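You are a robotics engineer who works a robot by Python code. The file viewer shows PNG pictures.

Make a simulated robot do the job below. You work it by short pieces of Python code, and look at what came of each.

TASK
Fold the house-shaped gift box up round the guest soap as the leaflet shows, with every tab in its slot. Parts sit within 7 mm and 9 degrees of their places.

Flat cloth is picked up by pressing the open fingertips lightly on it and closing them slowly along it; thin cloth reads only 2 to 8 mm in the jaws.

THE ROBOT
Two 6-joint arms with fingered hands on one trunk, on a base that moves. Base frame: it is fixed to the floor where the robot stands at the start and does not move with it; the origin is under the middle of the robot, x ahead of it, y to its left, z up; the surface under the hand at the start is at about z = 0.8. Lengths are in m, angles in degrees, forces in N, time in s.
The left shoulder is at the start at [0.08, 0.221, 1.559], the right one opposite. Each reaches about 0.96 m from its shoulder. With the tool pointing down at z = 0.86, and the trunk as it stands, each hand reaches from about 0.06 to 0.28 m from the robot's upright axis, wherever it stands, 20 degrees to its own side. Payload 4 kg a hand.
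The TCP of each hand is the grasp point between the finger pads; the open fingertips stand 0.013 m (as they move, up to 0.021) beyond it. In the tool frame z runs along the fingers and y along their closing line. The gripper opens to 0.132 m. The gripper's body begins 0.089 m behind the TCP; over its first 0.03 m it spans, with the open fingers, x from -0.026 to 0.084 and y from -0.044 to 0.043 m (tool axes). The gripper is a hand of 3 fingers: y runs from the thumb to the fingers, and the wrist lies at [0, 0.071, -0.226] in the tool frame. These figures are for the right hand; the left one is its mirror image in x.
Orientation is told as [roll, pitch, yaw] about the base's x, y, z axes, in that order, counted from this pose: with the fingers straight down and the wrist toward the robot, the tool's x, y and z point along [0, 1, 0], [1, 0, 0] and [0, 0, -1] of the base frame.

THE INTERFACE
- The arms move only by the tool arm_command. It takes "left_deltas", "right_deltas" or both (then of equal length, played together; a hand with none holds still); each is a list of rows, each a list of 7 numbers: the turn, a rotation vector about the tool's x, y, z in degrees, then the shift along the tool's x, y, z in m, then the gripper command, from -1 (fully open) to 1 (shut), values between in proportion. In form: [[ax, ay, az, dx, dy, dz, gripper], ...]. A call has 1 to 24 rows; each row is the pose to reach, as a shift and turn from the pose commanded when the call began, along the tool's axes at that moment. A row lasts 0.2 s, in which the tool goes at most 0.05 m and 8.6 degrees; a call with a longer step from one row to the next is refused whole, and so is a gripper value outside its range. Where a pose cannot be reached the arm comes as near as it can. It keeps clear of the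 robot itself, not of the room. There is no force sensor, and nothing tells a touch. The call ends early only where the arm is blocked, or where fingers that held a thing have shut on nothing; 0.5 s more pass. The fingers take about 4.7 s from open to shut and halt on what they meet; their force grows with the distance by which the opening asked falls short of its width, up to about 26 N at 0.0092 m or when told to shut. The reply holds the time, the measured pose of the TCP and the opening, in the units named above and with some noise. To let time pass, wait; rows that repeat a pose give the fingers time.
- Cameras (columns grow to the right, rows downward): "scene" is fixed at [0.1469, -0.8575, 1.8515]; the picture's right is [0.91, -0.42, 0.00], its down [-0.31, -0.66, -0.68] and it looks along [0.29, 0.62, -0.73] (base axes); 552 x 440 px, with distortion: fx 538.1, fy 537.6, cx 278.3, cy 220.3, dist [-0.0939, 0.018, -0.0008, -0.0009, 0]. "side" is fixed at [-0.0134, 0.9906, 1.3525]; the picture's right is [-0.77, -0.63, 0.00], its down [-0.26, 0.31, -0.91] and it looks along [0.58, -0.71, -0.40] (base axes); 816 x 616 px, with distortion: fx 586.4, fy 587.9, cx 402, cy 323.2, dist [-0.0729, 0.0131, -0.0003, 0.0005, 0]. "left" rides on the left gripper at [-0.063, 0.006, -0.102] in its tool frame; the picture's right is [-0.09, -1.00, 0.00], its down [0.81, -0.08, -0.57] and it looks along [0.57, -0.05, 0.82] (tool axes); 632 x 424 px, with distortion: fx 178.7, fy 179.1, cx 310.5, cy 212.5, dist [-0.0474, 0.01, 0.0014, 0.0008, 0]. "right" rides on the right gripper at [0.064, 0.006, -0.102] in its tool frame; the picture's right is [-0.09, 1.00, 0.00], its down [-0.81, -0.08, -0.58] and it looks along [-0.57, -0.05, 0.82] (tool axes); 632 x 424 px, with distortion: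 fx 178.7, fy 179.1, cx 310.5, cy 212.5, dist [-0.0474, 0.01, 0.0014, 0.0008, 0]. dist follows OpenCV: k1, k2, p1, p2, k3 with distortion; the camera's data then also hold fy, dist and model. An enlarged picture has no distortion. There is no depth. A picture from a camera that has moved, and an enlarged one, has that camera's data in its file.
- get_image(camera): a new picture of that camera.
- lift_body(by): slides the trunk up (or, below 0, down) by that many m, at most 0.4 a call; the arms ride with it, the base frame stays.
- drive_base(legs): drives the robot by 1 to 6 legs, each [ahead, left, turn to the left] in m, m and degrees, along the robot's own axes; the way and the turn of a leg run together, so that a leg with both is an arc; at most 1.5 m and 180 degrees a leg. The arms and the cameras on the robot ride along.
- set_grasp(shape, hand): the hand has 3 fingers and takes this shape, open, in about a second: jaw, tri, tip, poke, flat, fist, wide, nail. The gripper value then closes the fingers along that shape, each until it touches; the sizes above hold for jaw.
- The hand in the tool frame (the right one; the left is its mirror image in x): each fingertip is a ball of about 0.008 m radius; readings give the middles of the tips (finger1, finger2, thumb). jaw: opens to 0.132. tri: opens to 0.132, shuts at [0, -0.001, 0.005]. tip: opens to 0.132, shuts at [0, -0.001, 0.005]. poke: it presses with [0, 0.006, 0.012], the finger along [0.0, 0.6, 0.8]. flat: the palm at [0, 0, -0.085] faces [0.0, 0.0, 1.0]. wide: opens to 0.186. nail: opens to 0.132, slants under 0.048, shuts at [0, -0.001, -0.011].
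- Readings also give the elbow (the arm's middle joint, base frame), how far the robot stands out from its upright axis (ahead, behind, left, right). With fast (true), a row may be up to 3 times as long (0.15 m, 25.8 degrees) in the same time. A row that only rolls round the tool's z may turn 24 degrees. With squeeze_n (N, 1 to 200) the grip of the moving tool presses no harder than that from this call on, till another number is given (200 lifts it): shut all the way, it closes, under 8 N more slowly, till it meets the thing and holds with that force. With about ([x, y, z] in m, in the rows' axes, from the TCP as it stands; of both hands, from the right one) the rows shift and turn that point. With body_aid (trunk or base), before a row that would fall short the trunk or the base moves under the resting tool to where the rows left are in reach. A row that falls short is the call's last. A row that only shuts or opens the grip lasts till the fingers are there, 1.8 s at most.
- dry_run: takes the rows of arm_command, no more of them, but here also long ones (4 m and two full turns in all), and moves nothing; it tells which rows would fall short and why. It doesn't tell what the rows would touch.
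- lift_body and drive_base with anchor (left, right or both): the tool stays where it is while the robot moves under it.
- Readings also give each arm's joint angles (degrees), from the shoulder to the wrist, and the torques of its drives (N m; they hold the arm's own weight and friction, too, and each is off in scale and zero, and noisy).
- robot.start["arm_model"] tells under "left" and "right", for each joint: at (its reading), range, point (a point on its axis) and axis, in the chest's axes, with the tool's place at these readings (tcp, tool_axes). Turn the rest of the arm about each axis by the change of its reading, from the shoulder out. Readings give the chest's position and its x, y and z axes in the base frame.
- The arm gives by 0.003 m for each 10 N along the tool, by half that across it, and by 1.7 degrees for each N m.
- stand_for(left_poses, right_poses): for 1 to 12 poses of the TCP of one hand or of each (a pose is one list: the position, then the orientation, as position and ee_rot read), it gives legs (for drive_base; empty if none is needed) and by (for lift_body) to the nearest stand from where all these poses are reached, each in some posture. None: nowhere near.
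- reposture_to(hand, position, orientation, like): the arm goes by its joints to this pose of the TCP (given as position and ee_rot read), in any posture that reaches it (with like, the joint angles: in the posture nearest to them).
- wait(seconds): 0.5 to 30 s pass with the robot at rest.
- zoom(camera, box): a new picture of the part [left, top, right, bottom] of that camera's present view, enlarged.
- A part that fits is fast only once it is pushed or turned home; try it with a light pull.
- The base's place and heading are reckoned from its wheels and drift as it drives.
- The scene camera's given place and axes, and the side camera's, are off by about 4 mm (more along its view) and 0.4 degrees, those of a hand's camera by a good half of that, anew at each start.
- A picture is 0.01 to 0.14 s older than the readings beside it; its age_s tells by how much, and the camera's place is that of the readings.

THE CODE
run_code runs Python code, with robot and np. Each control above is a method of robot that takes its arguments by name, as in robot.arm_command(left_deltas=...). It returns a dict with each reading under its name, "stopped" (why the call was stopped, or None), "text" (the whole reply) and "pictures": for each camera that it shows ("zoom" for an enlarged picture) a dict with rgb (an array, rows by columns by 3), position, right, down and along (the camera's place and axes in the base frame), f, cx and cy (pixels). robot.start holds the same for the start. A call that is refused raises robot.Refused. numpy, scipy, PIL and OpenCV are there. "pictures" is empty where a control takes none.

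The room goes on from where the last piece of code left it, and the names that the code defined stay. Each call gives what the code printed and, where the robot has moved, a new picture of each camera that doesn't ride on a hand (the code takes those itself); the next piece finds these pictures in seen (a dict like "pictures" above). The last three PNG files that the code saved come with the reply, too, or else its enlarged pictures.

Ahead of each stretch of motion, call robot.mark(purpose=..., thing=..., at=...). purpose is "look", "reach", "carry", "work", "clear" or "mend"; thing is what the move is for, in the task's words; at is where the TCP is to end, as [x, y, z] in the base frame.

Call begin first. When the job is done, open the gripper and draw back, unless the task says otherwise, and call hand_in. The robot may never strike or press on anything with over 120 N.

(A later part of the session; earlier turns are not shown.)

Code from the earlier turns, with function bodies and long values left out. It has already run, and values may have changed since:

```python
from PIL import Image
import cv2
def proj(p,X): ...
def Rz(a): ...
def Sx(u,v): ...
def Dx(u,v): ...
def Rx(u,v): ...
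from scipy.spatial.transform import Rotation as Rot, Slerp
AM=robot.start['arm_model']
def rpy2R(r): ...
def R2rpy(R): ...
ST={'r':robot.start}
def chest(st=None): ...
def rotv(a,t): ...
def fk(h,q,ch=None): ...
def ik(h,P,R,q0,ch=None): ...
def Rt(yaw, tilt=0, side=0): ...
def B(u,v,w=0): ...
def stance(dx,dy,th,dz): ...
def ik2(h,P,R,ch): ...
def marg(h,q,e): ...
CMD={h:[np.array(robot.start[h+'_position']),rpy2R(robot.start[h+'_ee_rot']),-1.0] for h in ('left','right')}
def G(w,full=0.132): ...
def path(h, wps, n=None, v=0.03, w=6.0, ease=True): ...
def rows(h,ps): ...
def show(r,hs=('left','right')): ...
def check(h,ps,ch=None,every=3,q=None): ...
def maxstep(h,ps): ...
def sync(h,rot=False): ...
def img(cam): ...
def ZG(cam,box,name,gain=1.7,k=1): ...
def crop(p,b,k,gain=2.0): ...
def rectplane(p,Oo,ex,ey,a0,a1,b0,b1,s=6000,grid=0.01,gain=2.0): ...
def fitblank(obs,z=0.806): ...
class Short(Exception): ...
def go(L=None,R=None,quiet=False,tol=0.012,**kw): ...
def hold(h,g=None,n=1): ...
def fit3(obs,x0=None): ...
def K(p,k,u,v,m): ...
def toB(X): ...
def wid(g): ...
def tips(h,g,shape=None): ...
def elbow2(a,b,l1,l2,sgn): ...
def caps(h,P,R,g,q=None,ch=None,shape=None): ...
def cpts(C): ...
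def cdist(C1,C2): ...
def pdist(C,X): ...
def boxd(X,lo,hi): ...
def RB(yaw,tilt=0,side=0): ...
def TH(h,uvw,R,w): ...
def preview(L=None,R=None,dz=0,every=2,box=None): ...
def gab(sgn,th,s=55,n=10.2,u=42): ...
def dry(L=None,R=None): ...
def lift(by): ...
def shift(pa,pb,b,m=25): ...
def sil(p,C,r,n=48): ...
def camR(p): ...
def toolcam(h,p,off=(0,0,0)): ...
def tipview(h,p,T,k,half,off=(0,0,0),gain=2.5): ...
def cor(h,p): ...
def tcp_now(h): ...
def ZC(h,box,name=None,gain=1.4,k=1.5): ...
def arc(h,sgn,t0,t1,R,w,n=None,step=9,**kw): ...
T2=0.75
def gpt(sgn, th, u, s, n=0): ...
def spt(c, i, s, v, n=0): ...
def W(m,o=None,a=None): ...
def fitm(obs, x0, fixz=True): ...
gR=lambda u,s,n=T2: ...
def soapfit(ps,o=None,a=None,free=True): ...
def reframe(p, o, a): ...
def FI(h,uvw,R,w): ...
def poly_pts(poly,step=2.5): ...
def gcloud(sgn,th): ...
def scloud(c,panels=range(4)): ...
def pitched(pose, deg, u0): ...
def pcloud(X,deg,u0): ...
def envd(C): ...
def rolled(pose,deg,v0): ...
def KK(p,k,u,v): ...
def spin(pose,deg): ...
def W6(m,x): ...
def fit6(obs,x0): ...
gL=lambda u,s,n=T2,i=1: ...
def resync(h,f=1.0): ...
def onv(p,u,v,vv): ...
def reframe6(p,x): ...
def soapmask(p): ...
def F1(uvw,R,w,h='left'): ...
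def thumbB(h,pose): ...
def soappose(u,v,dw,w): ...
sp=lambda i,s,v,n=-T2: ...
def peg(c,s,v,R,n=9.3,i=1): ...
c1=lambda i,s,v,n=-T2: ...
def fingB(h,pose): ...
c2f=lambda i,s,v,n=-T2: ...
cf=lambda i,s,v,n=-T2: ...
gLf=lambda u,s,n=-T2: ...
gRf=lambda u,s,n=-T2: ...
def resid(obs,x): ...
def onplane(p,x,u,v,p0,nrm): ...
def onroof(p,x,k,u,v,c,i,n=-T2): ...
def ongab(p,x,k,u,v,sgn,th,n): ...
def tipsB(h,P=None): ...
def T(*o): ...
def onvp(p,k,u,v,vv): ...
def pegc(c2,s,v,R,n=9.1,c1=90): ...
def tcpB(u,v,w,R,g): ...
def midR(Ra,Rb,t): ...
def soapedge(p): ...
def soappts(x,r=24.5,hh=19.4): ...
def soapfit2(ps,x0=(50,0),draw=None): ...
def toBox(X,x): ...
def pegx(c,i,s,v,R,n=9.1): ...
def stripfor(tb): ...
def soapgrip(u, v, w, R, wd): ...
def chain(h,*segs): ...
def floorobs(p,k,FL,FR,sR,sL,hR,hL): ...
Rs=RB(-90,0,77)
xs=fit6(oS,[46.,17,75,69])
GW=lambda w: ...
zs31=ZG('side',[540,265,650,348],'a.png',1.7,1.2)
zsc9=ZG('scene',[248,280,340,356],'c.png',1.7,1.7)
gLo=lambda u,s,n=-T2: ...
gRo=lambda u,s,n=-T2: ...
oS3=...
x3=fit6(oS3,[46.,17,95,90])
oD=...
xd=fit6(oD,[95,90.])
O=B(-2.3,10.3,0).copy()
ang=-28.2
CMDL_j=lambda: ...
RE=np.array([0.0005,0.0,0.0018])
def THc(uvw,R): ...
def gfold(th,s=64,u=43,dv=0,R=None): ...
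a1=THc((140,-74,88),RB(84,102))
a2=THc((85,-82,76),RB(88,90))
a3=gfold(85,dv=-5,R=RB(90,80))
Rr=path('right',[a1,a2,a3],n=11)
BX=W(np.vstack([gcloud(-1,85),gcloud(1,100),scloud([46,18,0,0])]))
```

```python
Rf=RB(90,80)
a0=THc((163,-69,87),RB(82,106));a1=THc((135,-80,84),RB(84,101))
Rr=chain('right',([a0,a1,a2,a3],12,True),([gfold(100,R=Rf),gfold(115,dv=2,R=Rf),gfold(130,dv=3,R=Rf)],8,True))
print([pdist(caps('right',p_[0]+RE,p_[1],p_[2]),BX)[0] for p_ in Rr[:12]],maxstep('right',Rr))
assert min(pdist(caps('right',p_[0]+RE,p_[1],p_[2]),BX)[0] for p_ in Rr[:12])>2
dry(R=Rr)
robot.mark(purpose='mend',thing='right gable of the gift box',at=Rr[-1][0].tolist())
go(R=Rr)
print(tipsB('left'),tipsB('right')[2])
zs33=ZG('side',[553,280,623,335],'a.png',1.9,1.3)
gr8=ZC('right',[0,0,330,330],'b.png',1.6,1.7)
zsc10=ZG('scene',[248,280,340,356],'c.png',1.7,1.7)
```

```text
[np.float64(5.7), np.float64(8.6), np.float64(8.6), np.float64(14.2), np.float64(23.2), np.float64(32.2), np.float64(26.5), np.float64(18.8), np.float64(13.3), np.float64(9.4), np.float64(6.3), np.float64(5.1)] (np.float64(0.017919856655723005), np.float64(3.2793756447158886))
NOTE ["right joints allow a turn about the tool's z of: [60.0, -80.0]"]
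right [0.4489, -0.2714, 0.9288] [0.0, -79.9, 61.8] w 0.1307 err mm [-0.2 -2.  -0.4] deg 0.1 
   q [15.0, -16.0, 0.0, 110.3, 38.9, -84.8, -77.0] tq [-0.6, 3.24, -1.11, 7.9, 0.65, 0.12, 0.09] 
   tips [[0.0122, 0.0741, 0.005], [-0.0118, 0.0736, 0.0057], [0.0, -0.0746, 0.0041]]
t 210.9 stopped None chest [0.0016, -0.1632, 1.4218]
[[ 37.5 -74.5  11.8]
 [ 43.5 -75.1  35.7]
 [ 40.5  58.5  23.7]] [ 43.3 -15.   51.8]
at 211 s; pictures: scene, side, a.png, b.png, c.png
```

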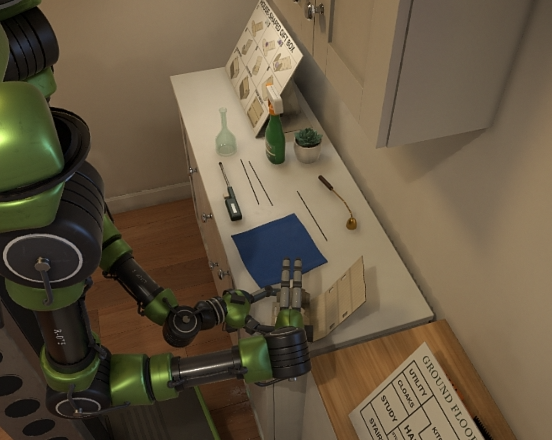

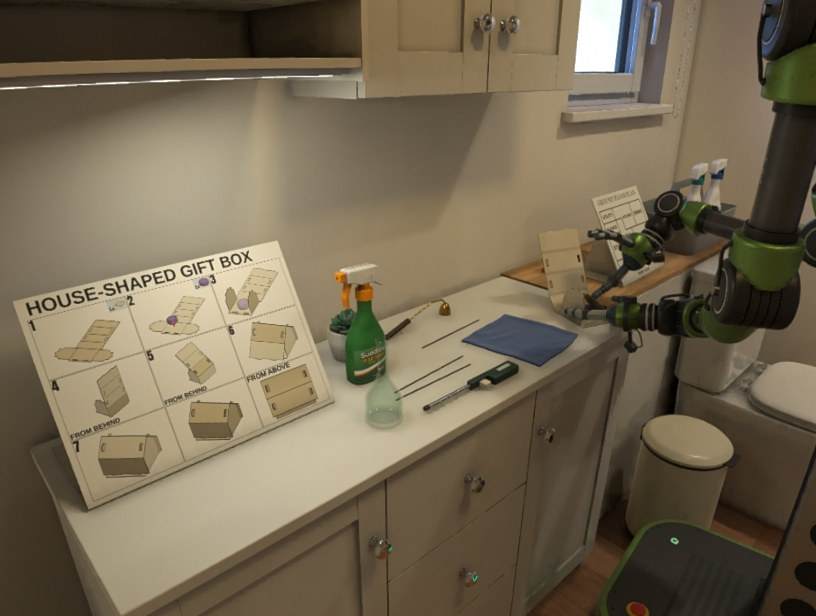

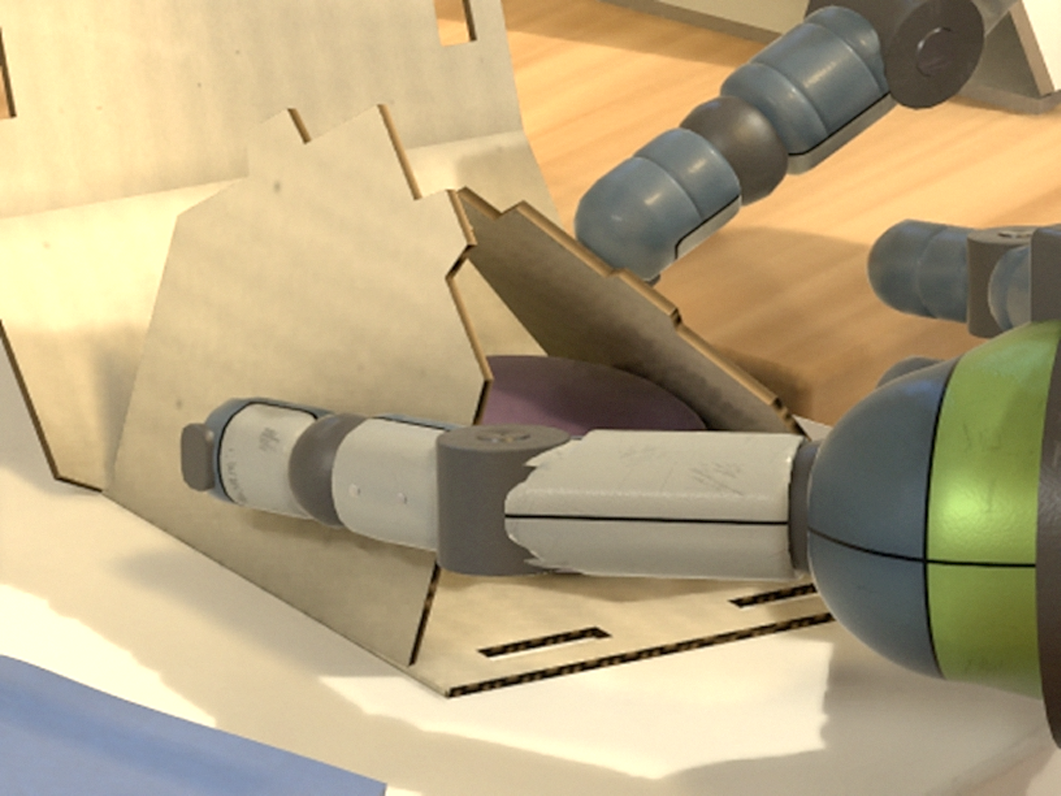

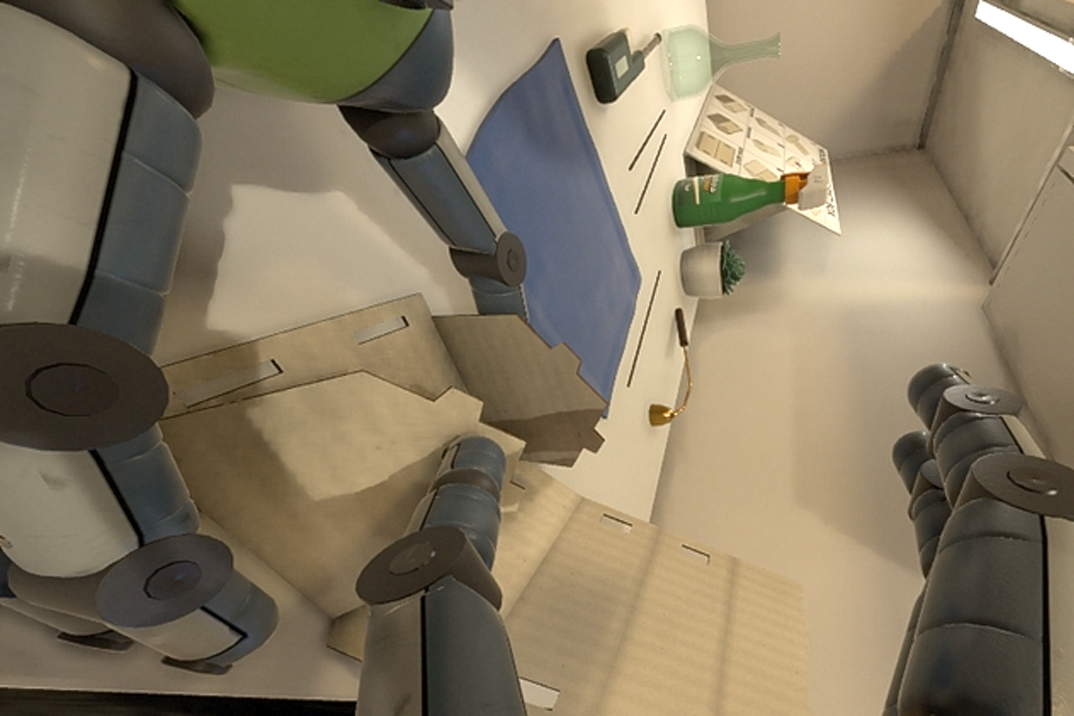

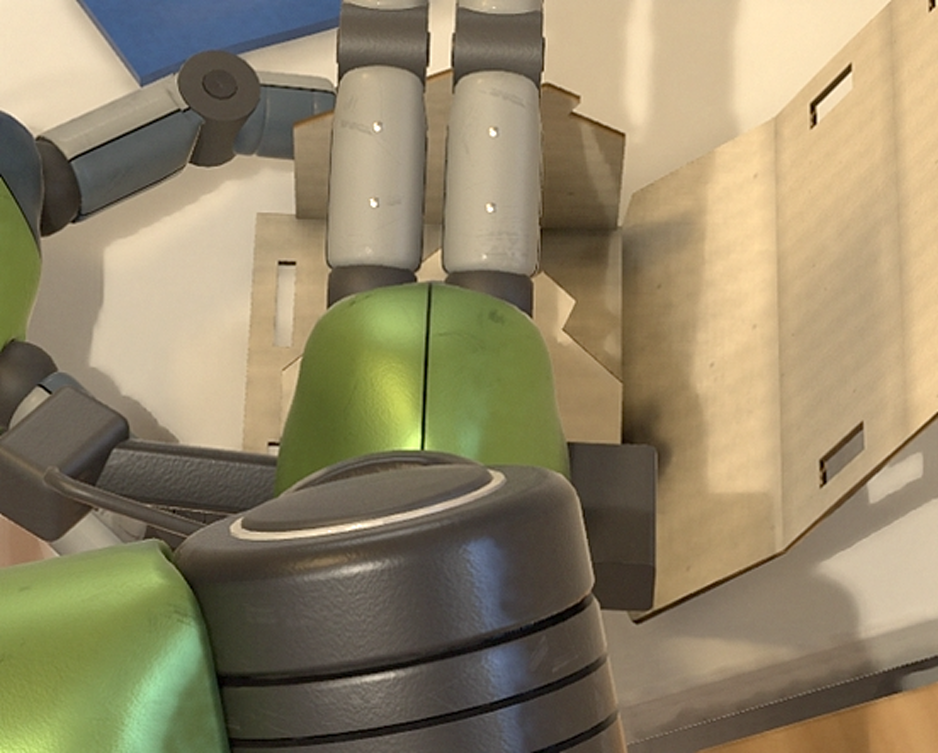

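```python
def sidefloor(p,k,FL,sL,hF,hB,sR): return [K(p,k,*FL,(0,50,0)),K(p,k,*sL,(7.75,25,0)),K(p,k,*hF,(9.2,50.7,0)),K(p,k,*hB,(85.8,50.7,0)),K(p,k,*sR,(10,-13,0))]
oD=sidefloor(zs33,1.3,(448,691),(545,642),(409,663),(107,490),(728,601))+[K(zs33,1.3,378,106,gLo(47.5,80.5,T2)),K(zs33,1.3,178,216,gLo(85.8,48.5,T2)),K(zs33,1.3,487,381,gLo(9.2,48.5,T2)),K(zs33,1.3,519,206,gRo(47.5,80.5)),K(zs33,1.3,460,193,gRo(67.3,73)),K(zs33,1.3,773,405,gRo(9.2,48.5)),K(zs33,1.3,669,316,gRo(20.3,67))]
xd=fit6(oD,[100,130.]);resid(oD,xd)
oR=[K(gr8,1.7,419,294,(0,50,0)),K(gr8,1.7,383,331,(7.75,25,0)),K(gr8,1.7,283,371,(10,-13,0)),K(gr8,1.7,431,317,(9.2,49.3,0)),K(gr8,1.7,333,619,(85.8,-50.6,0)),K(gr8,1.7,361,371,gRf(9.2,48.5,T2)),K(gr8,1.7,526,443,gRf(47.5,80.5,T2)),K(gr8,1.7,451,387,gRf(20.3,67,T2)),K(gr8,1.7,519,315,gLf(9.2,48.5)),K(gr8,1.7,608,403,gLf(47.5,80.5)),K(gr8,1.7,572,467,gLf(85.8,48.5)),K(gr8,1.7,616,524,cf(1,26,47.7)),K(gr8,1.7,695,554,cf(2,26,47.7)),K(gr8,1.7,583,498,cf(1,0,57.6))]
xr=fit6(oR,[46,18,100,130.]);resid(oR,xr)
print(soapfit2([reframe6(zs33,xd)],(47,-8),'a.png'))
```

```text
dO [-8.2  3.3  8.9] roll,pitch,yaw [-0.3 -0.2  0.6] par [ 99.5 134.1] res 2.6
[ 0.7 -2.3] [0.  0.7] [-1.4  2.6] [-0.5 -0.2] [-0.6 -1.9] [ 0.7 -0.2] [-0.3 -0.2] [-0.9  0.1] [-0.3  2.1] [0.1 0.9] [ 0.1 -0.6] [ 2.3 -1.1] 
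dO [ 0.7 -2.4  0. ] roll,pitch,yaw [-0.5 -0.3  0.3] par [ 46.6  17.1  97.4 133.8] res 1.2
[1.1 0.2] [-0.2 -0.9] [0.8 0.6] [-0.2 -0. ] [-0.5  0.8] [ 0.1 -0.1] [-0.6  0.2] [0.3 0.3] [-1.2 -0.6] [ 0.3 -0.2] [ 0.2 -0.5] [ 0.1 -0.1] [0.1 0.1] [-0.6 -0.3] 
(array([27. , 13.8]), np.float64(4.69))
at 211 s; pictures: a.png
```

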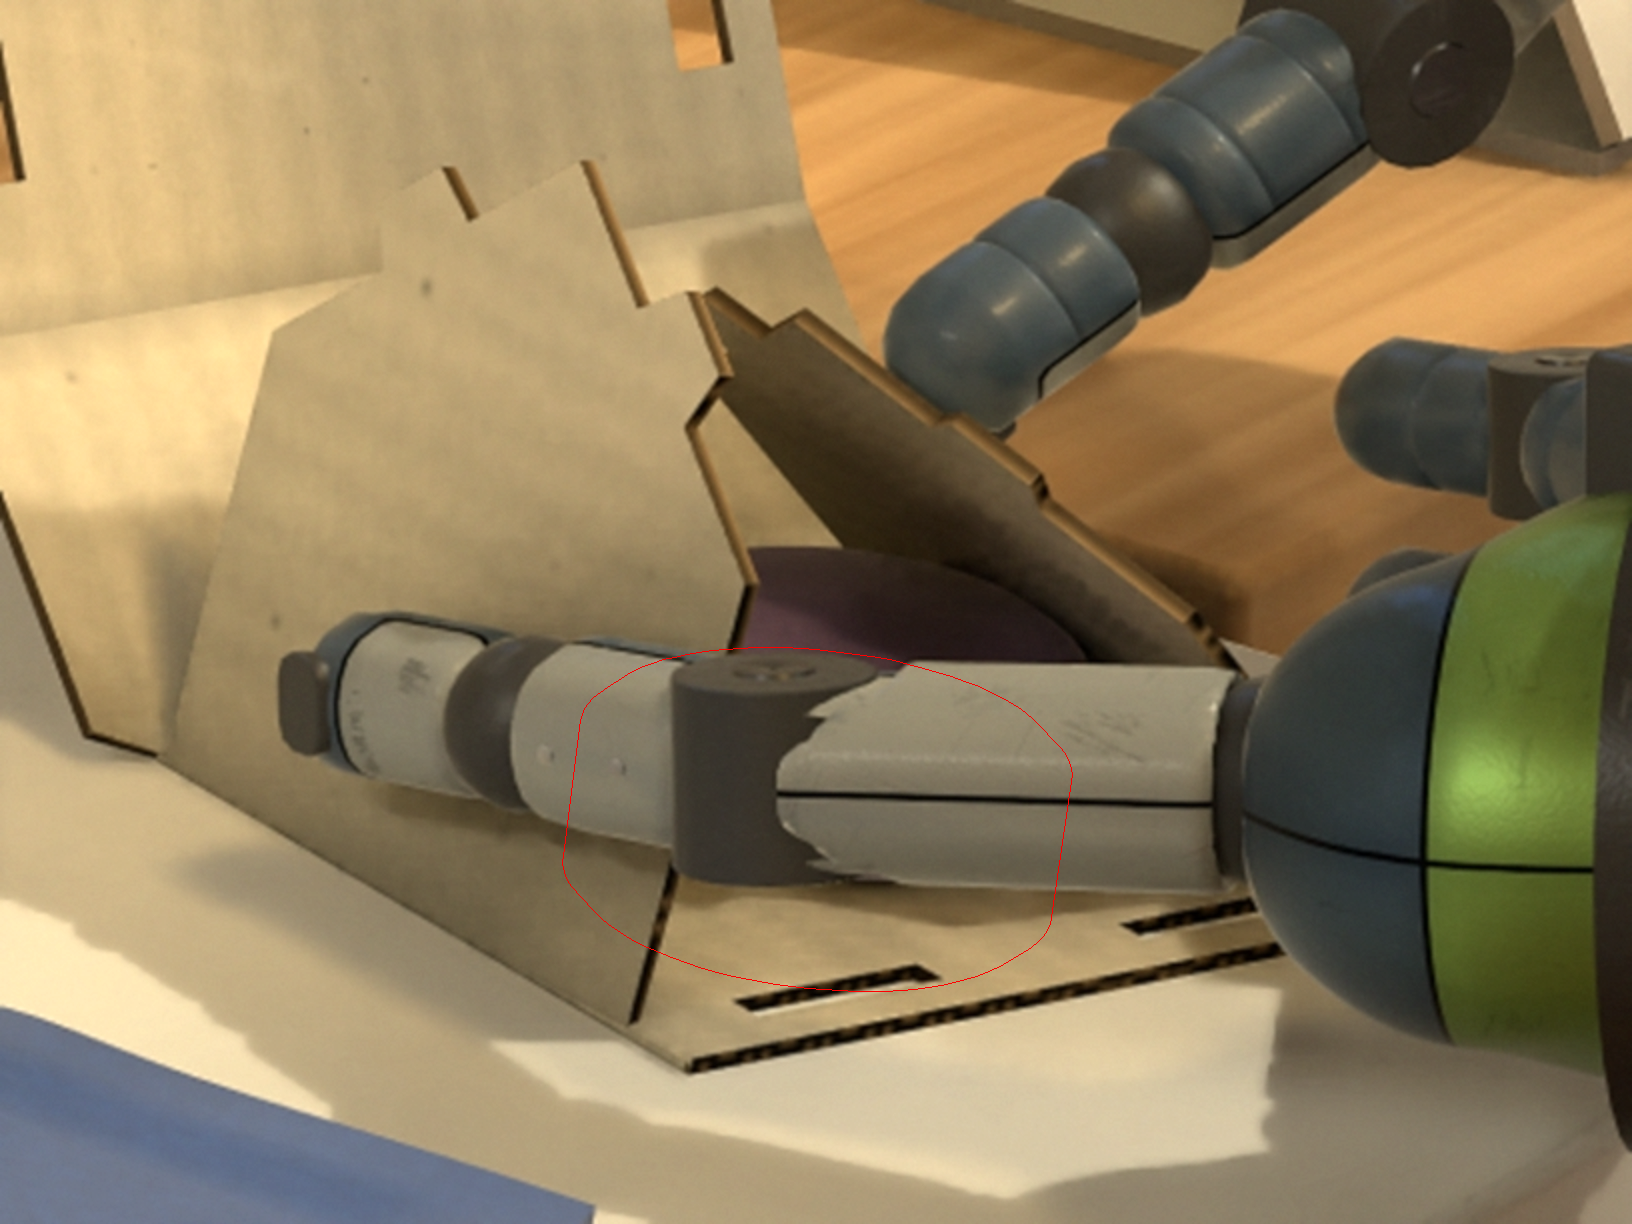

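```python
def rel(h,du,dv,dw,R=None,g=None): return (CMD[h][0]+Rz(ang)@np.array([du,dv,dw])/1000,CMD[h][1] if R is None else R,CMD[h][2] if g is None else g)
d=gpt(-1,143.7,43,62,9.1)-gpt(-1,134,43,63,9.1);print(d)
P134=CMD['right'][0].copy()
go(R=path('right',[rel('right',*d)],n=4))
print(tipsB('right')[2])
zs34=ZG('side',[553,280,623,335],'a.png',1.9,1.3)
gr9=ZC('right',[0,0,330,330],'b.png',1.6,1.7)
```

```text
[ 0.      7.3627 -7.601 ]
NOTE ["right joints allow a turn about the tool's z of: [60.0, -80.0]"]
right [0.4517, -0.2641, 0.9245] [-0.2, -79.8, 62.0] w 0.1298 err mm [-0.9 -1.2  2.9] deg 0.2 
   q [13.5, -15.5, 0.0, 109.2, 38.5, -83.3, -76.3] tq [-0.44, 2.2, -1.42, 6.52, -0.17, -0.03, 0.06] 
   tips [[0.0122, 0.0741, 0.005], [-0.0118, 0.0736, 0.0057], [-0.0009, -0.0718, 0.0049]]
t 212.4 stopped None chest [0.0017, -0.1637, 1.421]
[43.3 -6.1 50.2]
at 212 s; pictures: scene, side, a.png, b.png
```

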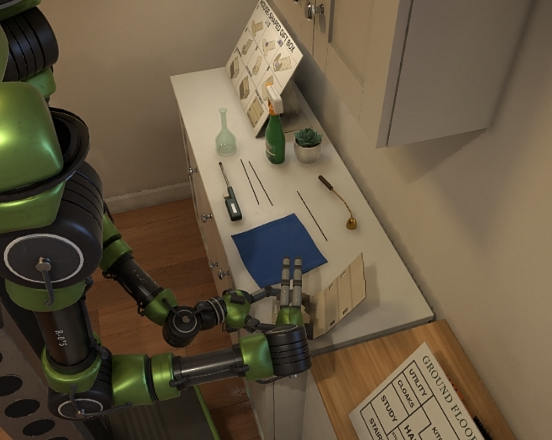

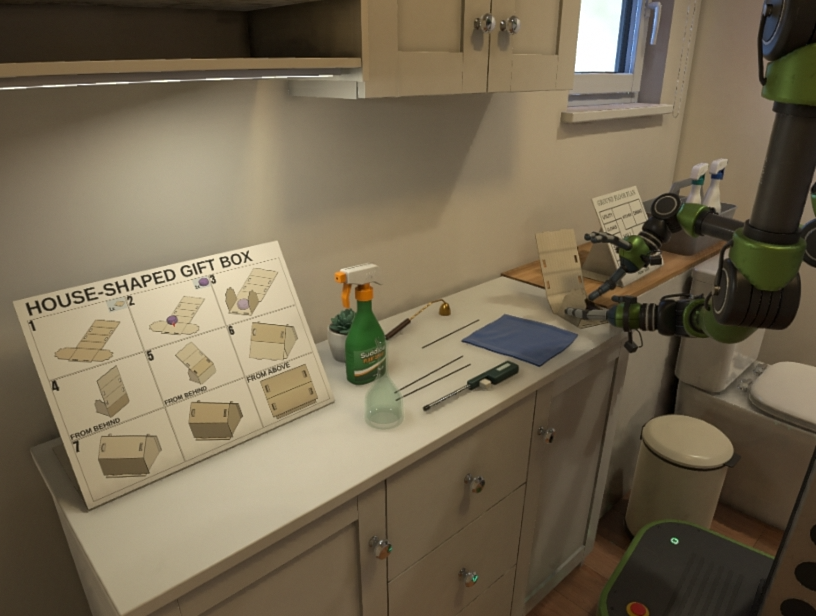

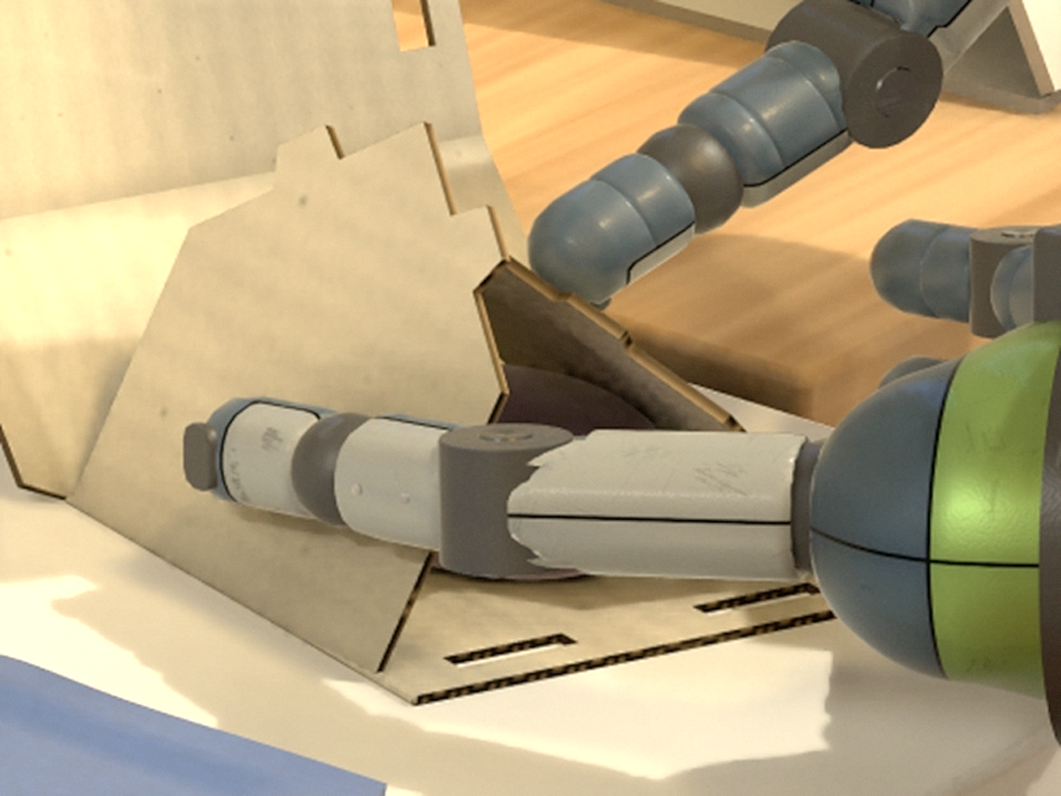

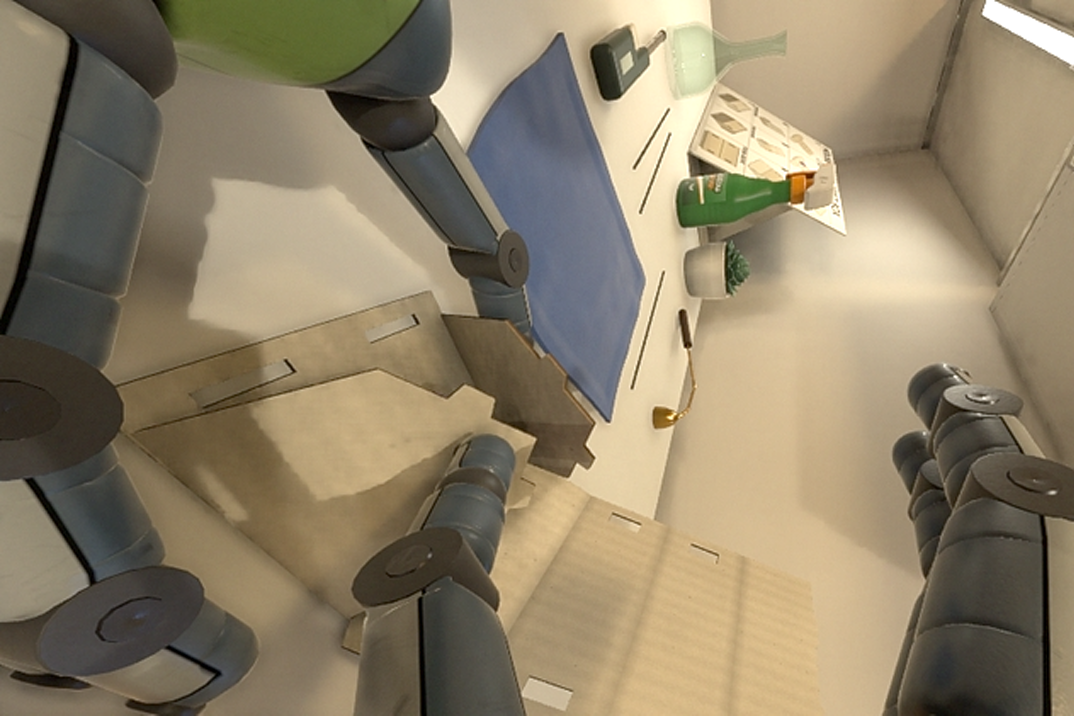

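```python
oD=sidefloor(zs34,1.3,(414,699),(512,649),(376,671),(68,498),(694,608))+[K(zs34,1.3,423,123,gLo(47.5,80.5,T2)),K(zs34,1.3,190,230,gLo(85.8,48.5,T2)),K(zs34,1.3,501,393,gLo(9.2,48.5,T2)),K(zs34,1.3,726,420,gRo(9.2,48.5)),K(zs34,1.3,622,336,gRo(20.3,67)),K(zs34,1.3,562,300,gRo(27.7,73))]
xd=fit6(oD,[100,130.]);resid(oD,xd)
oR=[K(gr9,1.7,431,292,(0,50,0)),K(gr9,1.7,393,328,(7.75,25,0)),K(gr9,1.7,243,384,(7.75,-25,0)),K(gr9,1.7,441,316,(9.2,49.3,0)),K(gr9,1.7,346,620,(85.8,-50.6,0)),K(gr9,1.7,131,432,(9.2,-50.6,0)),K(gr9,1.7,377,369,gRf(9.2,48.5,T2)),K(gr9,1.7,537,439,gRf(47.5,80.5,T2)),K(gr9,1.7,464,384,gRf(20.3,67,T2)),K(gr9,1.7,508,321,gLf(9.2,48.5)),K(gr9,1.7,594,424,gLf(47.5,80.5)),K(gr9,1.7,567,478,gLf(85.8,48.5)),K(gr9,1.7,626,522,cf(1,26,47.7)),K(gr9,1.7,704,553,cf(2,26,47.7)),K(gr9,1.7,547,693,cf(2,26,-47.7))]
xr=fit6(oR,[46,18,100,130.]);resid(oR,xr)
def soapover(p,x,cs,name,k=1.3,gain=3.0):
    q=reframe6(p,x);im=(255*np.clip(cv2.resize(p['rgb'],None,fx=k,fy=k)/255*gain,0,1)**0.7).astype(np.uint8)
    for c_,col in zip(cs,((255,0,0),(0,200,0),(0,0,255))):
        hl=cv2.convexHull((proj(q,W(soappts(c_)))*k).astype(np.float32));cv2.polylines(im,[hl.round().astype(np.int32)],True,col,1)
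    Image.fromarray(im).save(name)
soapover(zs34,xd,[(47.5,0),(47.5,-5)],'a.png')
```

```text
dO [-12.8  14.1  11.7] roll,pitch,yaw [-0.6  0.2  1. ] par [112.5 137.4] res 4.8
[ 0.7 -2.5] [-0.7  0.4] [-2.5  2.6] [0.2 1.5] [-0.3 -3.8] [ 0.9 -0.2] [-1.4 -0.1] [ 0.2 -0.4] [0.2 0.7] [-2.1  0.7] [4.8 1.2] 
dO [ 2.4  6.2 -2.3] roll,pitch,yaw [ 8.4 -2.2  1.3] par [ 13.2  88.1 109.3 141. ] res 19.1
[9.5 0.3] [7.3 0.6] [ 4.8 -0.8] [ 9.3 -0.5] [-0.4 -5.1] [-1.3  0.3] [-9.2  0.9] [-7.2  0.1] [-8.4  0.7] [0.4 0.2] [-0.7  2.5] [5.2 1.7] [-14.6  -0.5] [-16.6 -19.1] [17.3 12.2]
at 212 s; pictures: a.png
```

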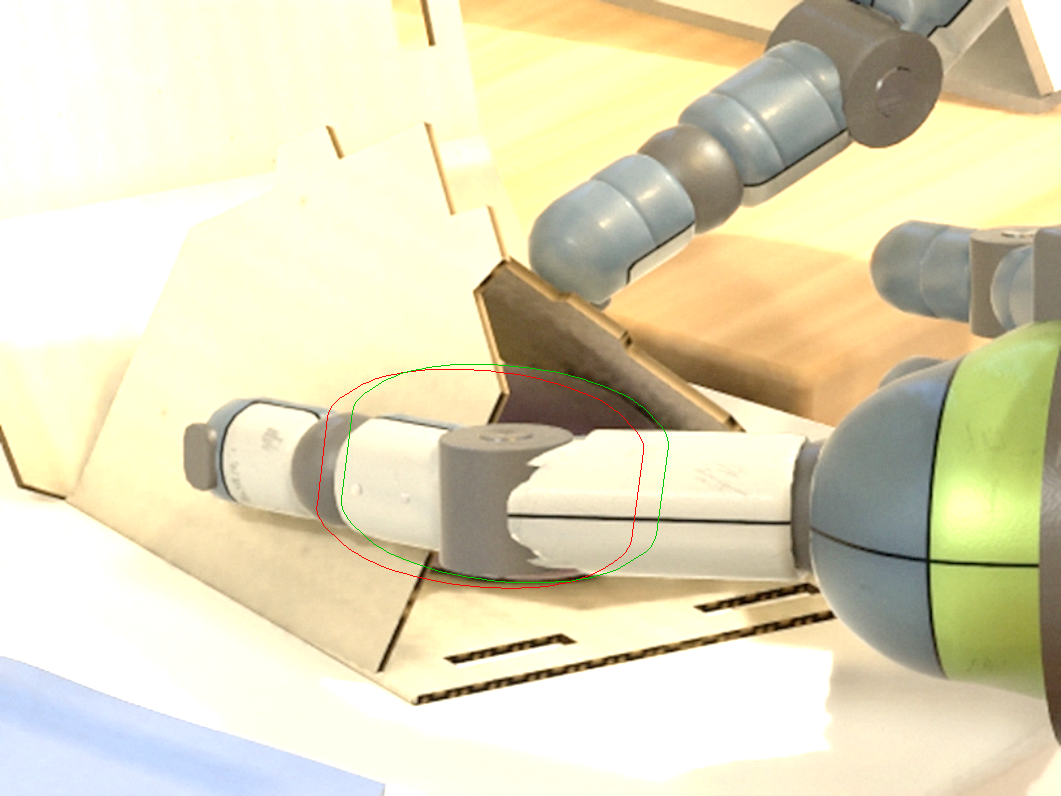

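```python
oR[-1]=K(gr9,1.7,547,693,cf(1,26,-47.7));xr=fit6(oR,[46,18,100,130.])
def RL_(tilt,roll,yaw=0):   # left: straddle orientation, rolled so that the fingers rise
    return Rz(yaw)@RB(-90,0,tilt)@Rot.from_euler('z',-roll,degrees=True).as_matrix()
def balls(h,pose,wd):
    th,fi=tips(h,G(wd),'jaw');return np.array([toB(pose[0]+pose[1]@t) for t in (fi+[-.012,0,0],fi+[.012,0,0],th)]).round(1)
Lh=TH('left',(25,30,8.6),RL_(70,13),0.076);print(balls('left',Lh,0.076))
def Rspan(phi,inc,yaw=0):
    # right: y (thumb->fingers) at angle phi in the u-w plane, z along +v leaning inc toward the card
    a=np.radians(phi);y=np.array([np.cos(a),0,np.sin(a)]);n=np.array([np.sin(a),0,-np.cos(a)]);i=np.radians(inc)
    z=np.cos(i)*np.array([0,1,0])-np.sin(i)*n;x=np.cross(y,z);return Rz(ang+yaw)@np.c_[x,y,z]
WR=0.035
def FR(uvw,R,wd=None):   # right front finger's ball at uvw
    wd=wd or WR;return (B(*uvw)-R@(tips('right',G(wd))[1]+[0.012,0,0]),R,G(wd))
for c,phi,inc in [((46,18,0),90,-5),((62,22,0),90,5),((75,28,0),92,12),((88,38,2),110,20),((90,50,8),126,25),((90,50,25),137,25),((90,50,50),150,28),((90,50,80),166,30)]:
    cc=list(c)+[0];k=FR(spt(cc,2,19,-27,9.1),Rspan(phi,inc));S=W(scloud(cc));C=caps('right',*k)
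    print(c,balls('right',k,WR)[1:],'thumb',pdist([x for x in C if x[0].startswith('thumb')],S)[0],'fing',pdist([x for x in C if x[0].startswith('fing')],S),'tab',pdist(C,W(gcloud(-1,92)))[0],'Lstrip',pdist(caps('left',*Lh),S))
    preview([Lh],[k])
print([ (j['range']) for j in AM['right']['joints']] if 'joints' in AM['right'] else AM['right'].keys())
```

```text
dO [ 1.1  3.4 -0.2] roll,pitch,yaw [-0.5  0.   1. ] par [ 47.8  15.4 110.6 136.6] res 3.3
[[ 29.1 -62.8  16.8]
 [ 37.1 -57.4  38.8]
 [ 25.   30.    8.6]]
(46, 18, 0) [[160.8 -27.   94.6]
 [172.6 -29.   43.1]] thumb 33.4 fing (np.float64(-8.6), 'fingm') tab 75.8 Lstrip (np.float64(52.3), 'fing')
0 L[ 80. -69. -75.   7.] e0 R[ 76.  51. -77. -93.] e0 LR(79, fing, cam) L((1.1), thumb, counter) R((8.2), thumbp, ledge) sign15
(62, 22, 0) [[126.8 -27.  112.6]
 [138.9 -27.   61.1]] thumb 17.5 fing (np.float64(-0.1), 'fingm') tab 46.0 Lstrip (np.float64(52.3), 'fing')
0 L[ 80. -69. -75.   7.] e0 R[ 79.  50. -86. -97.] e0 LR(87, fing, thumb) L((1.1), thumb, counter) R((26.1), thumbp, ledge) sign27
(75, 28, 0) [[ 92.9 -27.  118.3]
 [106.6 -25.5  67.2]] thumb 2.2 fing (np.float64(0.7), 'fing') tab 18.4 Lstrip (np.float64(50.0), 'fing')
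0 L[ 80. -69. -75.   7.] e0 R[  82.   49.  -90. -101.] e0 LR(60, fing, thumb) L((1.1), thumb, counter) R((33.2), thumbp, ledge) sign42
(88, 38, 2) [[ 53.8 -27.  111.4]
 [ 82.4 -23.8  67. ]] thumb -3.0 fing (np.float64(0.7), 'fing') tab 5.1 Lstrip (np.float64(39.4), 'fing')
0 L[ 80. -69. -75.   7.] e0 R[  91.   46.  -85. -115.] e0 LR(43, fing, thumb) L((1.1), thumb, counter) R((39.7), thumbp, counter) sign67
(90, 50, 8) [[ 36.1 -27.  100.1]
 [ 75.5 -22.8  65. ]] thumb -4.0 fing (np.float64(0.7), 'fing') tab 5.3 Lstrip (np.float64(31.5), 'fing')
0 L[ 80. -69. -75.   7.] e0 R[  97.   43.  -77. -126.] e0 LR(40, fing, thumb) L((1.1), thumb, counter) R((47.6), thumbp, counter) sign84
(90, 50, 25) [[ 31.4 -27.   96. ]
 [ 76.8 -22.8  69.1]] thumb -0.1 fing (np.float64(0.7), 'fing') tab 7.2 Lstrip (np.float64(24.3), 'body')
0 L[ 80. -69. -75.   7.] e0 R[ 102.   43.  -69. -133.] e0 LR(42, fingm, fing) L((1.1), thumb, counter) R((57.9), thumbp, counter) sign94
(90, 50, 50) [[ 27.1 -27.   87.9]
 [ 77.2 -22.2  71.8]] thumb 2.3 fing (np.float64(0.7), 'fing') tab 10.0 Lstrip (np.float64(-9.6), 'fingp')
0 L[ 80. -69. -75.   7.] e0 R[ 106.   42.  -61. -142.] e0 LR(35, fingm, fingm) L((1.1), thumb, counter) R((64.3), thumb, counter) sign105
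(90, 50, 80) [[ 27.  -27.   77. ]
 [ 79.6 -21.9  75.1]] thumb 6.3 fing (np.float64(0.7), 'fing') tab 7.1 Lstrip (np.float64(-7.1), 'thumb')
0 L[ 80. -69. -75.   7.] e0 R[ 109.   45.  -47. -155.] e0 LR(24, fingm, fingm) L((1.1), thumb, counter) R((67.6), thumb, counter) sign120
dict_keys(['at', 'range', 'point', 'axis', 'slides', 'tcp', 'tool_axes'])
at 212 s; pictures: none, as the robot has not moved
```

```python
Rr=path('right',[(P134+[0,0,.001],Rf,-1.),gfold(114,s=66,dv=2,R=Rf),gfold(98,s=69,R=Rf),gfold(84,s=73,dv=-4,R=Rf),THc((47,-69,96),Rf)],n=11)
robot.mark(purpose='mend',thing='right gable of the gift box',at=Rr[-1][0].tolist())
go(R=Rr)
print(tipsB('left'),tipsB('right')[2])
zs35=ZG('side',[553,280,623,335],'a.png',1.9,1.3)
gr10=ZC('right',[0,0,330,330],'b.png',1.6,1.7)
zsc11=ZG('scene',[248,280,340,356],'c.png',1.7,1.7)
```

```text
NOTE ["right joints allow a turn about the tool's z of: [30.0, -40.0]"]
right [0.4258, -0.3218, 0.9708] [0.0, -80.0, 61.9] w 0.1307 err mm [-0.3 -1.  -0.3] deg 0.1 
   q [26.6, -16.3, 0.0, 117.6, 40.4, -97.5, -81.4] tq [0.86, 3.3, -1.18, 8.15, 0.81, -0.09, 0.17] 
   tips [[0.0122, 0.0741, 0.005], [-0.0118, 0.0736, 0.0057], [0.0005, -0.076, 0.0035]]
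t 215.2 stopped None chest [0.0021, -0.1635, 1.4223]
[[ 37.5 -74.5  11.9]
 [ 43.5 -75.1  35.8]
 [ 40.5  58.5  23.8]] [ 46.3 -71.1  92.5]
at 215 s; pictures: scene, side, a.png, b.png, c.png
```

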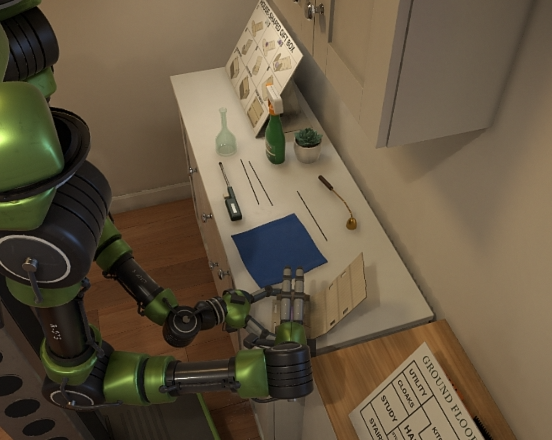

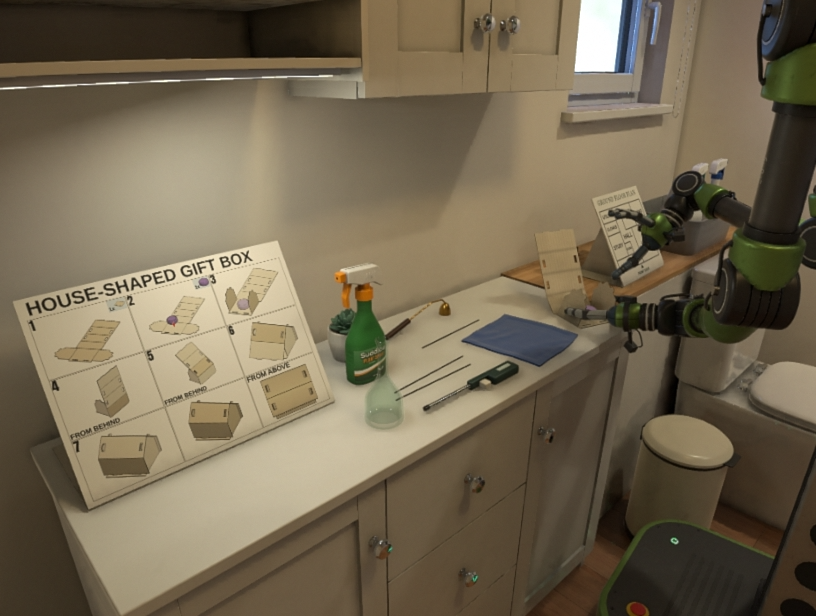

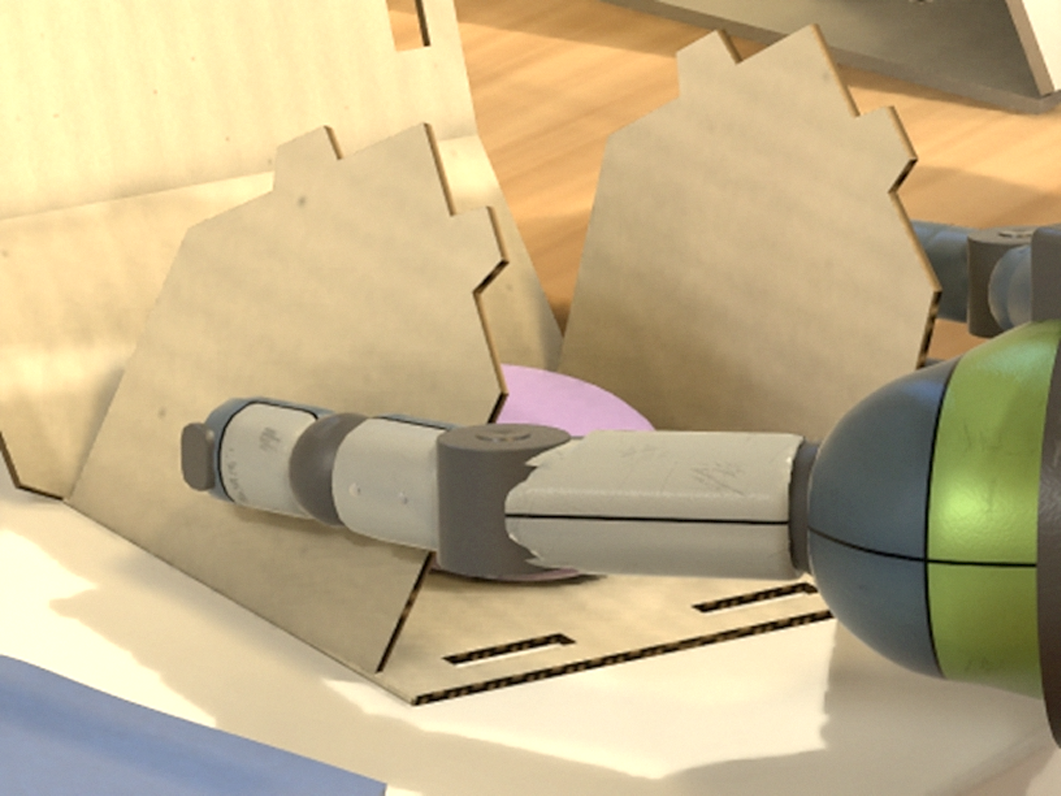

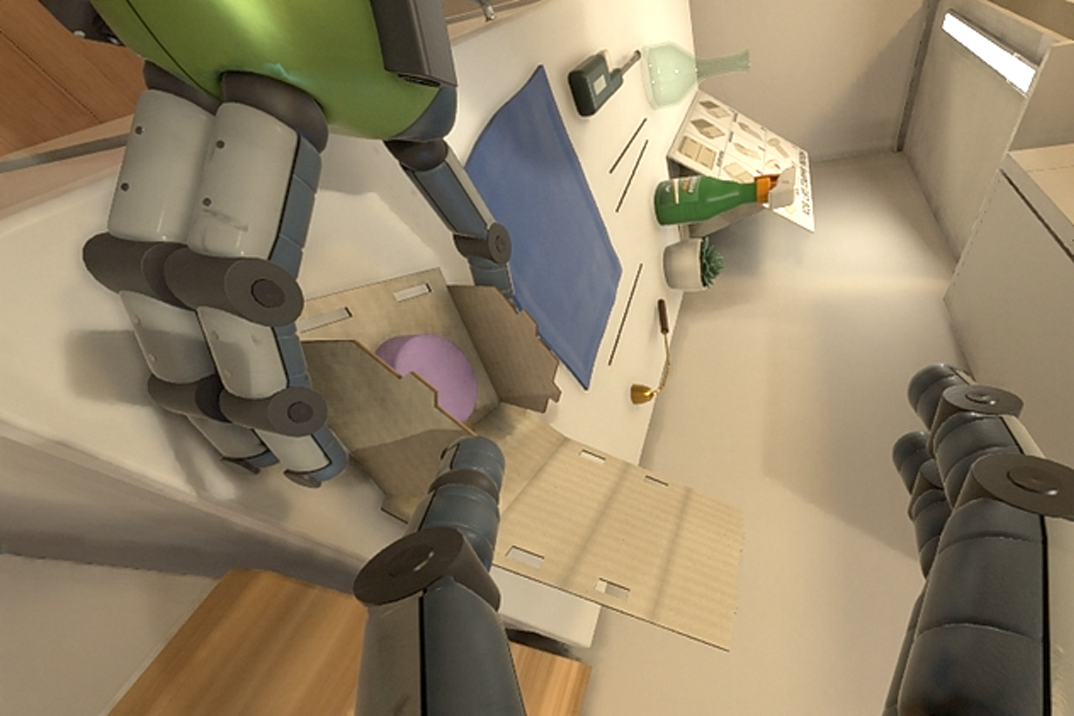

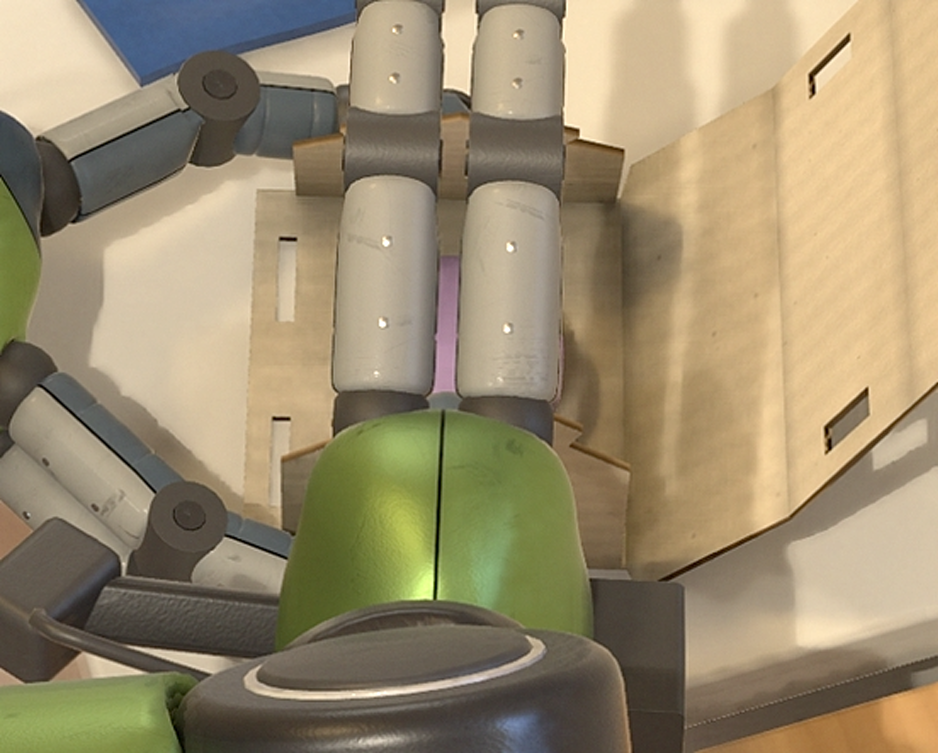

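```python
oD=sidefloor(zs35,1.3,(414,699),(511,649),(376,671),(67,498),(692,608))+[K(zs35,1.3,423,123,gLo(47.5,80.5,T2)),K(zs35,1.3,187,230,gLo(85.8,48.5,T2)),K(zs35,1.3,501,393,gLo(9.2,48.5,T2)),K(zs35,1.3,936,292,gRo(9.2,48.5)),K(zs35,1.3,810,26,gRo(47.5,80.5)),K(zs35,1.3,609,137,gRo(85.8,48.5))]
xd=fit6(oD,[100,90.])
oR=[K(gr10,1.7,439,268,(0,50,0)),K(gr10,1.7,412,292,(7.75,25,0)),K(gr10,1.7,353,315,(10,-13,0)),K(gr10,1.7,447,286,(9.2,49.3,0)),K(gr10,1.7,500,402,(85.8,49.3,0)),K(gr10,1.7,385,495,(85.8,-50.6,0)),K(gr10,1.7,353,340,gRf(9.2,48.5,T2)),K(gr10,1.7,410,373,gRf(20.3,67,T2)),K(gr10,1.7,493,287,gLf(9.2,48.5)),K(gr10,1.7,558,359,gLf(47.5,80.5)),K(gr10,1.7,543,413,gLf(85.8,48.5)),K(gr10,1.7,593,456,cf(1,26,47.7)),K(gr10,1.7,656,482,cf(2,26,47.7)),K(gr10,1.7,525,557,cf(1,26,-47.7)),K(gr10,1.7,612,589,cf(2,26,-47.7)),K(gr10,1.7,730,650,cf(3,48.7,-57.6))]
xr=fit6(oR,[46,18,100,90.]);print(soapfit2([reframe6(gr10,xr)],(47,-4)))
O=B(0.3,5.0,0).copy();ang=-27.4;print(O,tipsB('left'))
print(toB(CMD['left'][0]),toB(ST['r']['left_position']))
BX=W(np.vstack([gcloud(-1,85),gcloud(1,100),soappts((47,-4))]))
gw=CMD['left'][2];RsL=CMD['left'][1]
l1=rel('left',-1,9,1);l2=rel('left',-42,7,4)
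RH=RL_(70,13)
def THL(uvw,R,wd): return (B(*uvw)-R@tips('left',G(wd),'jaw')[0],R,GW(wd))
l3=THL((-9,24,18),RL_(72,10),0.076)
J=lambda ps:[(p[0],p[1],G((1-p[2])/2*0.186)) for p in ps]
Lr=chain('left',([l1],2,False),([l2],4,True),([l3],6,True))
preview(J(Lr),None,every=1,box=BX)
Lh=THL((25,27,8.6),RH,0.076);C=caps('left',*J([Lh])[0]);print([(c[0],envd([c])[0][0]) for c in C])
```

```text
dO [-10.1  11.8   9.7] roll,pitch,yaw [ 0.  -0.1  1.4] par [111.5  85.3] res 2.6
dO [-0.4  3.3  0. ] roll,pitch,yaw [-0.1 -0.2  1.6] par [ 46.4  16.6 110.7  85.3] res 1.5
(array([48., -3.]), np.float64(0.37))
[ 0.4162 -0.2414  0.8028] [[ 36.1 -80.   11.9]
 [ 42.1 -80.7  35.8]
 [ 41.   52.9  23.8]]
[ 36.5673 -16.7981  24.    ] [ 35.662  -14.1784  24.9   ]
0 L[ 72. -86. -73.  12.] e0 R[118.  40. -97. -81.] e0 LR(41, fingm, thumb) L((4.7), fing, counter) R((86.7), thumb, counter) sign151 boxL((-2.7), thumb) boxR((14.3), thumb)
1 L[ 72. -86. -72.  12.] e0 R[118.  40. -97. -81.] e0 LR(41, fingm, thumb) L((5.2), fing, counter) R((86.7), thumb, counter) sign151 boxL((1.8), thumb) boxR((14.3), thumb)
2 L[ 73. -86. -73.  12.] e0 R[118.  40. -97. -81.] e0 LR(42, fing, thumb) L((5.7), fing, counter) R((86.7), thumb, counter) sign151 boxL((2.1), thumb) boxR((14.3), thumb)
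3 L[ 75. -85. -75.  12.] e0 R[118.  40. -97. -81.] e0 LR(45, fing, thumb) L((6.7), fing, counter) R((86.7), thumb, counter) sign151 boxL((2.3), thumb) boxR((14.3), thumb)
4 L[ 77. -84. -76.  12.] e0 R[118.  40. -97. -81.] e0 LR(50, fing, thumb) L((7.6), fing, counter) R((86.7), thumb, counter) sign151 boxL((2.6), thumb) boxR((14.3), thumb)
5 L[ 78. -84. -77.  12.] e0 R[118.  40. -97. -81.] e0 LR(54, fing, thumb) L((8.2), fing, counter) R((86.7), thumb, counter) sign151 boxL((5.2), thumb) boxR((14.3), thumb)
6 L[ 78. -83. -78.  12.] e0 R[118.  40. -97. -81.] e0 LR(53, fing, thumb) L((9.0), fing, counter) R((86.7), thumb, counter) sign151 boxL((3.7), thumb) boxR((14.3), thumb)
7 L[ 79. -80. -78.  11.] e0 R[118.  40. -97. -81.] e0 LR(52, fing, thumb) L((10.8), fing, counter) R((86.7), thumb, counter) sign151 boxL((2.8), thumb) boxR((14.3), thumb)
8 L[ 80. -78. -79.  11.] e0 R[118.  40. -97. -81.] e0 LR(51, fing, thumb) L((12.3), fing, counter) R((86.7), thumb, counter) sign151 boxL((5.8), thumb) boxR((14.3), thumb)
9 L[ 81. -75. -80.  10.] e0 R[118.  40. -97. -81.] e0 LR(50, fing, thumb) L((12.4), thumb, counter) R((86.7), thumb, counter) sign151 boxL((8.2), fing) boxR((14.3), thumb)
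10 L[ 82. -73. -80.  10.] e0 R[118.  40. -97. -81.] e0 LR(50, fing, thumb) L((11.0), thumb, counter) R((86.7), thumb, counter) sign151 boxL((6.3), fing) boxR((14.3), thumb)
11 L[ 83. -72. -80.  10.] e0 R[118.  40. -97. -81.] e0 LR(50, fing, thumb) L((10.5), thumb, counter) R((86.7), thumb, counter) sign151 boxL((5.5), fing) boxR((14.3), thumb)
[('thumb', np.float64(1.1)), ('thumbp', np.float64(14.8)), ('fing', np.float64(9.8)), ('fingm', np.float64(16.8)), ('fingp', np.float64(28.8)), ('fing', np.float64(31.8)), ('fingm', np.float64(38.7)), ('fingp', np.float64(50.8)), ('body', np.float64(27.3)), ('neck', np.float64(49.2)), ('wrist', np.float64(125.3)), ('cam', np.float64(36.1))]
at 215 s; pictures: none, as the robot has not moved
```

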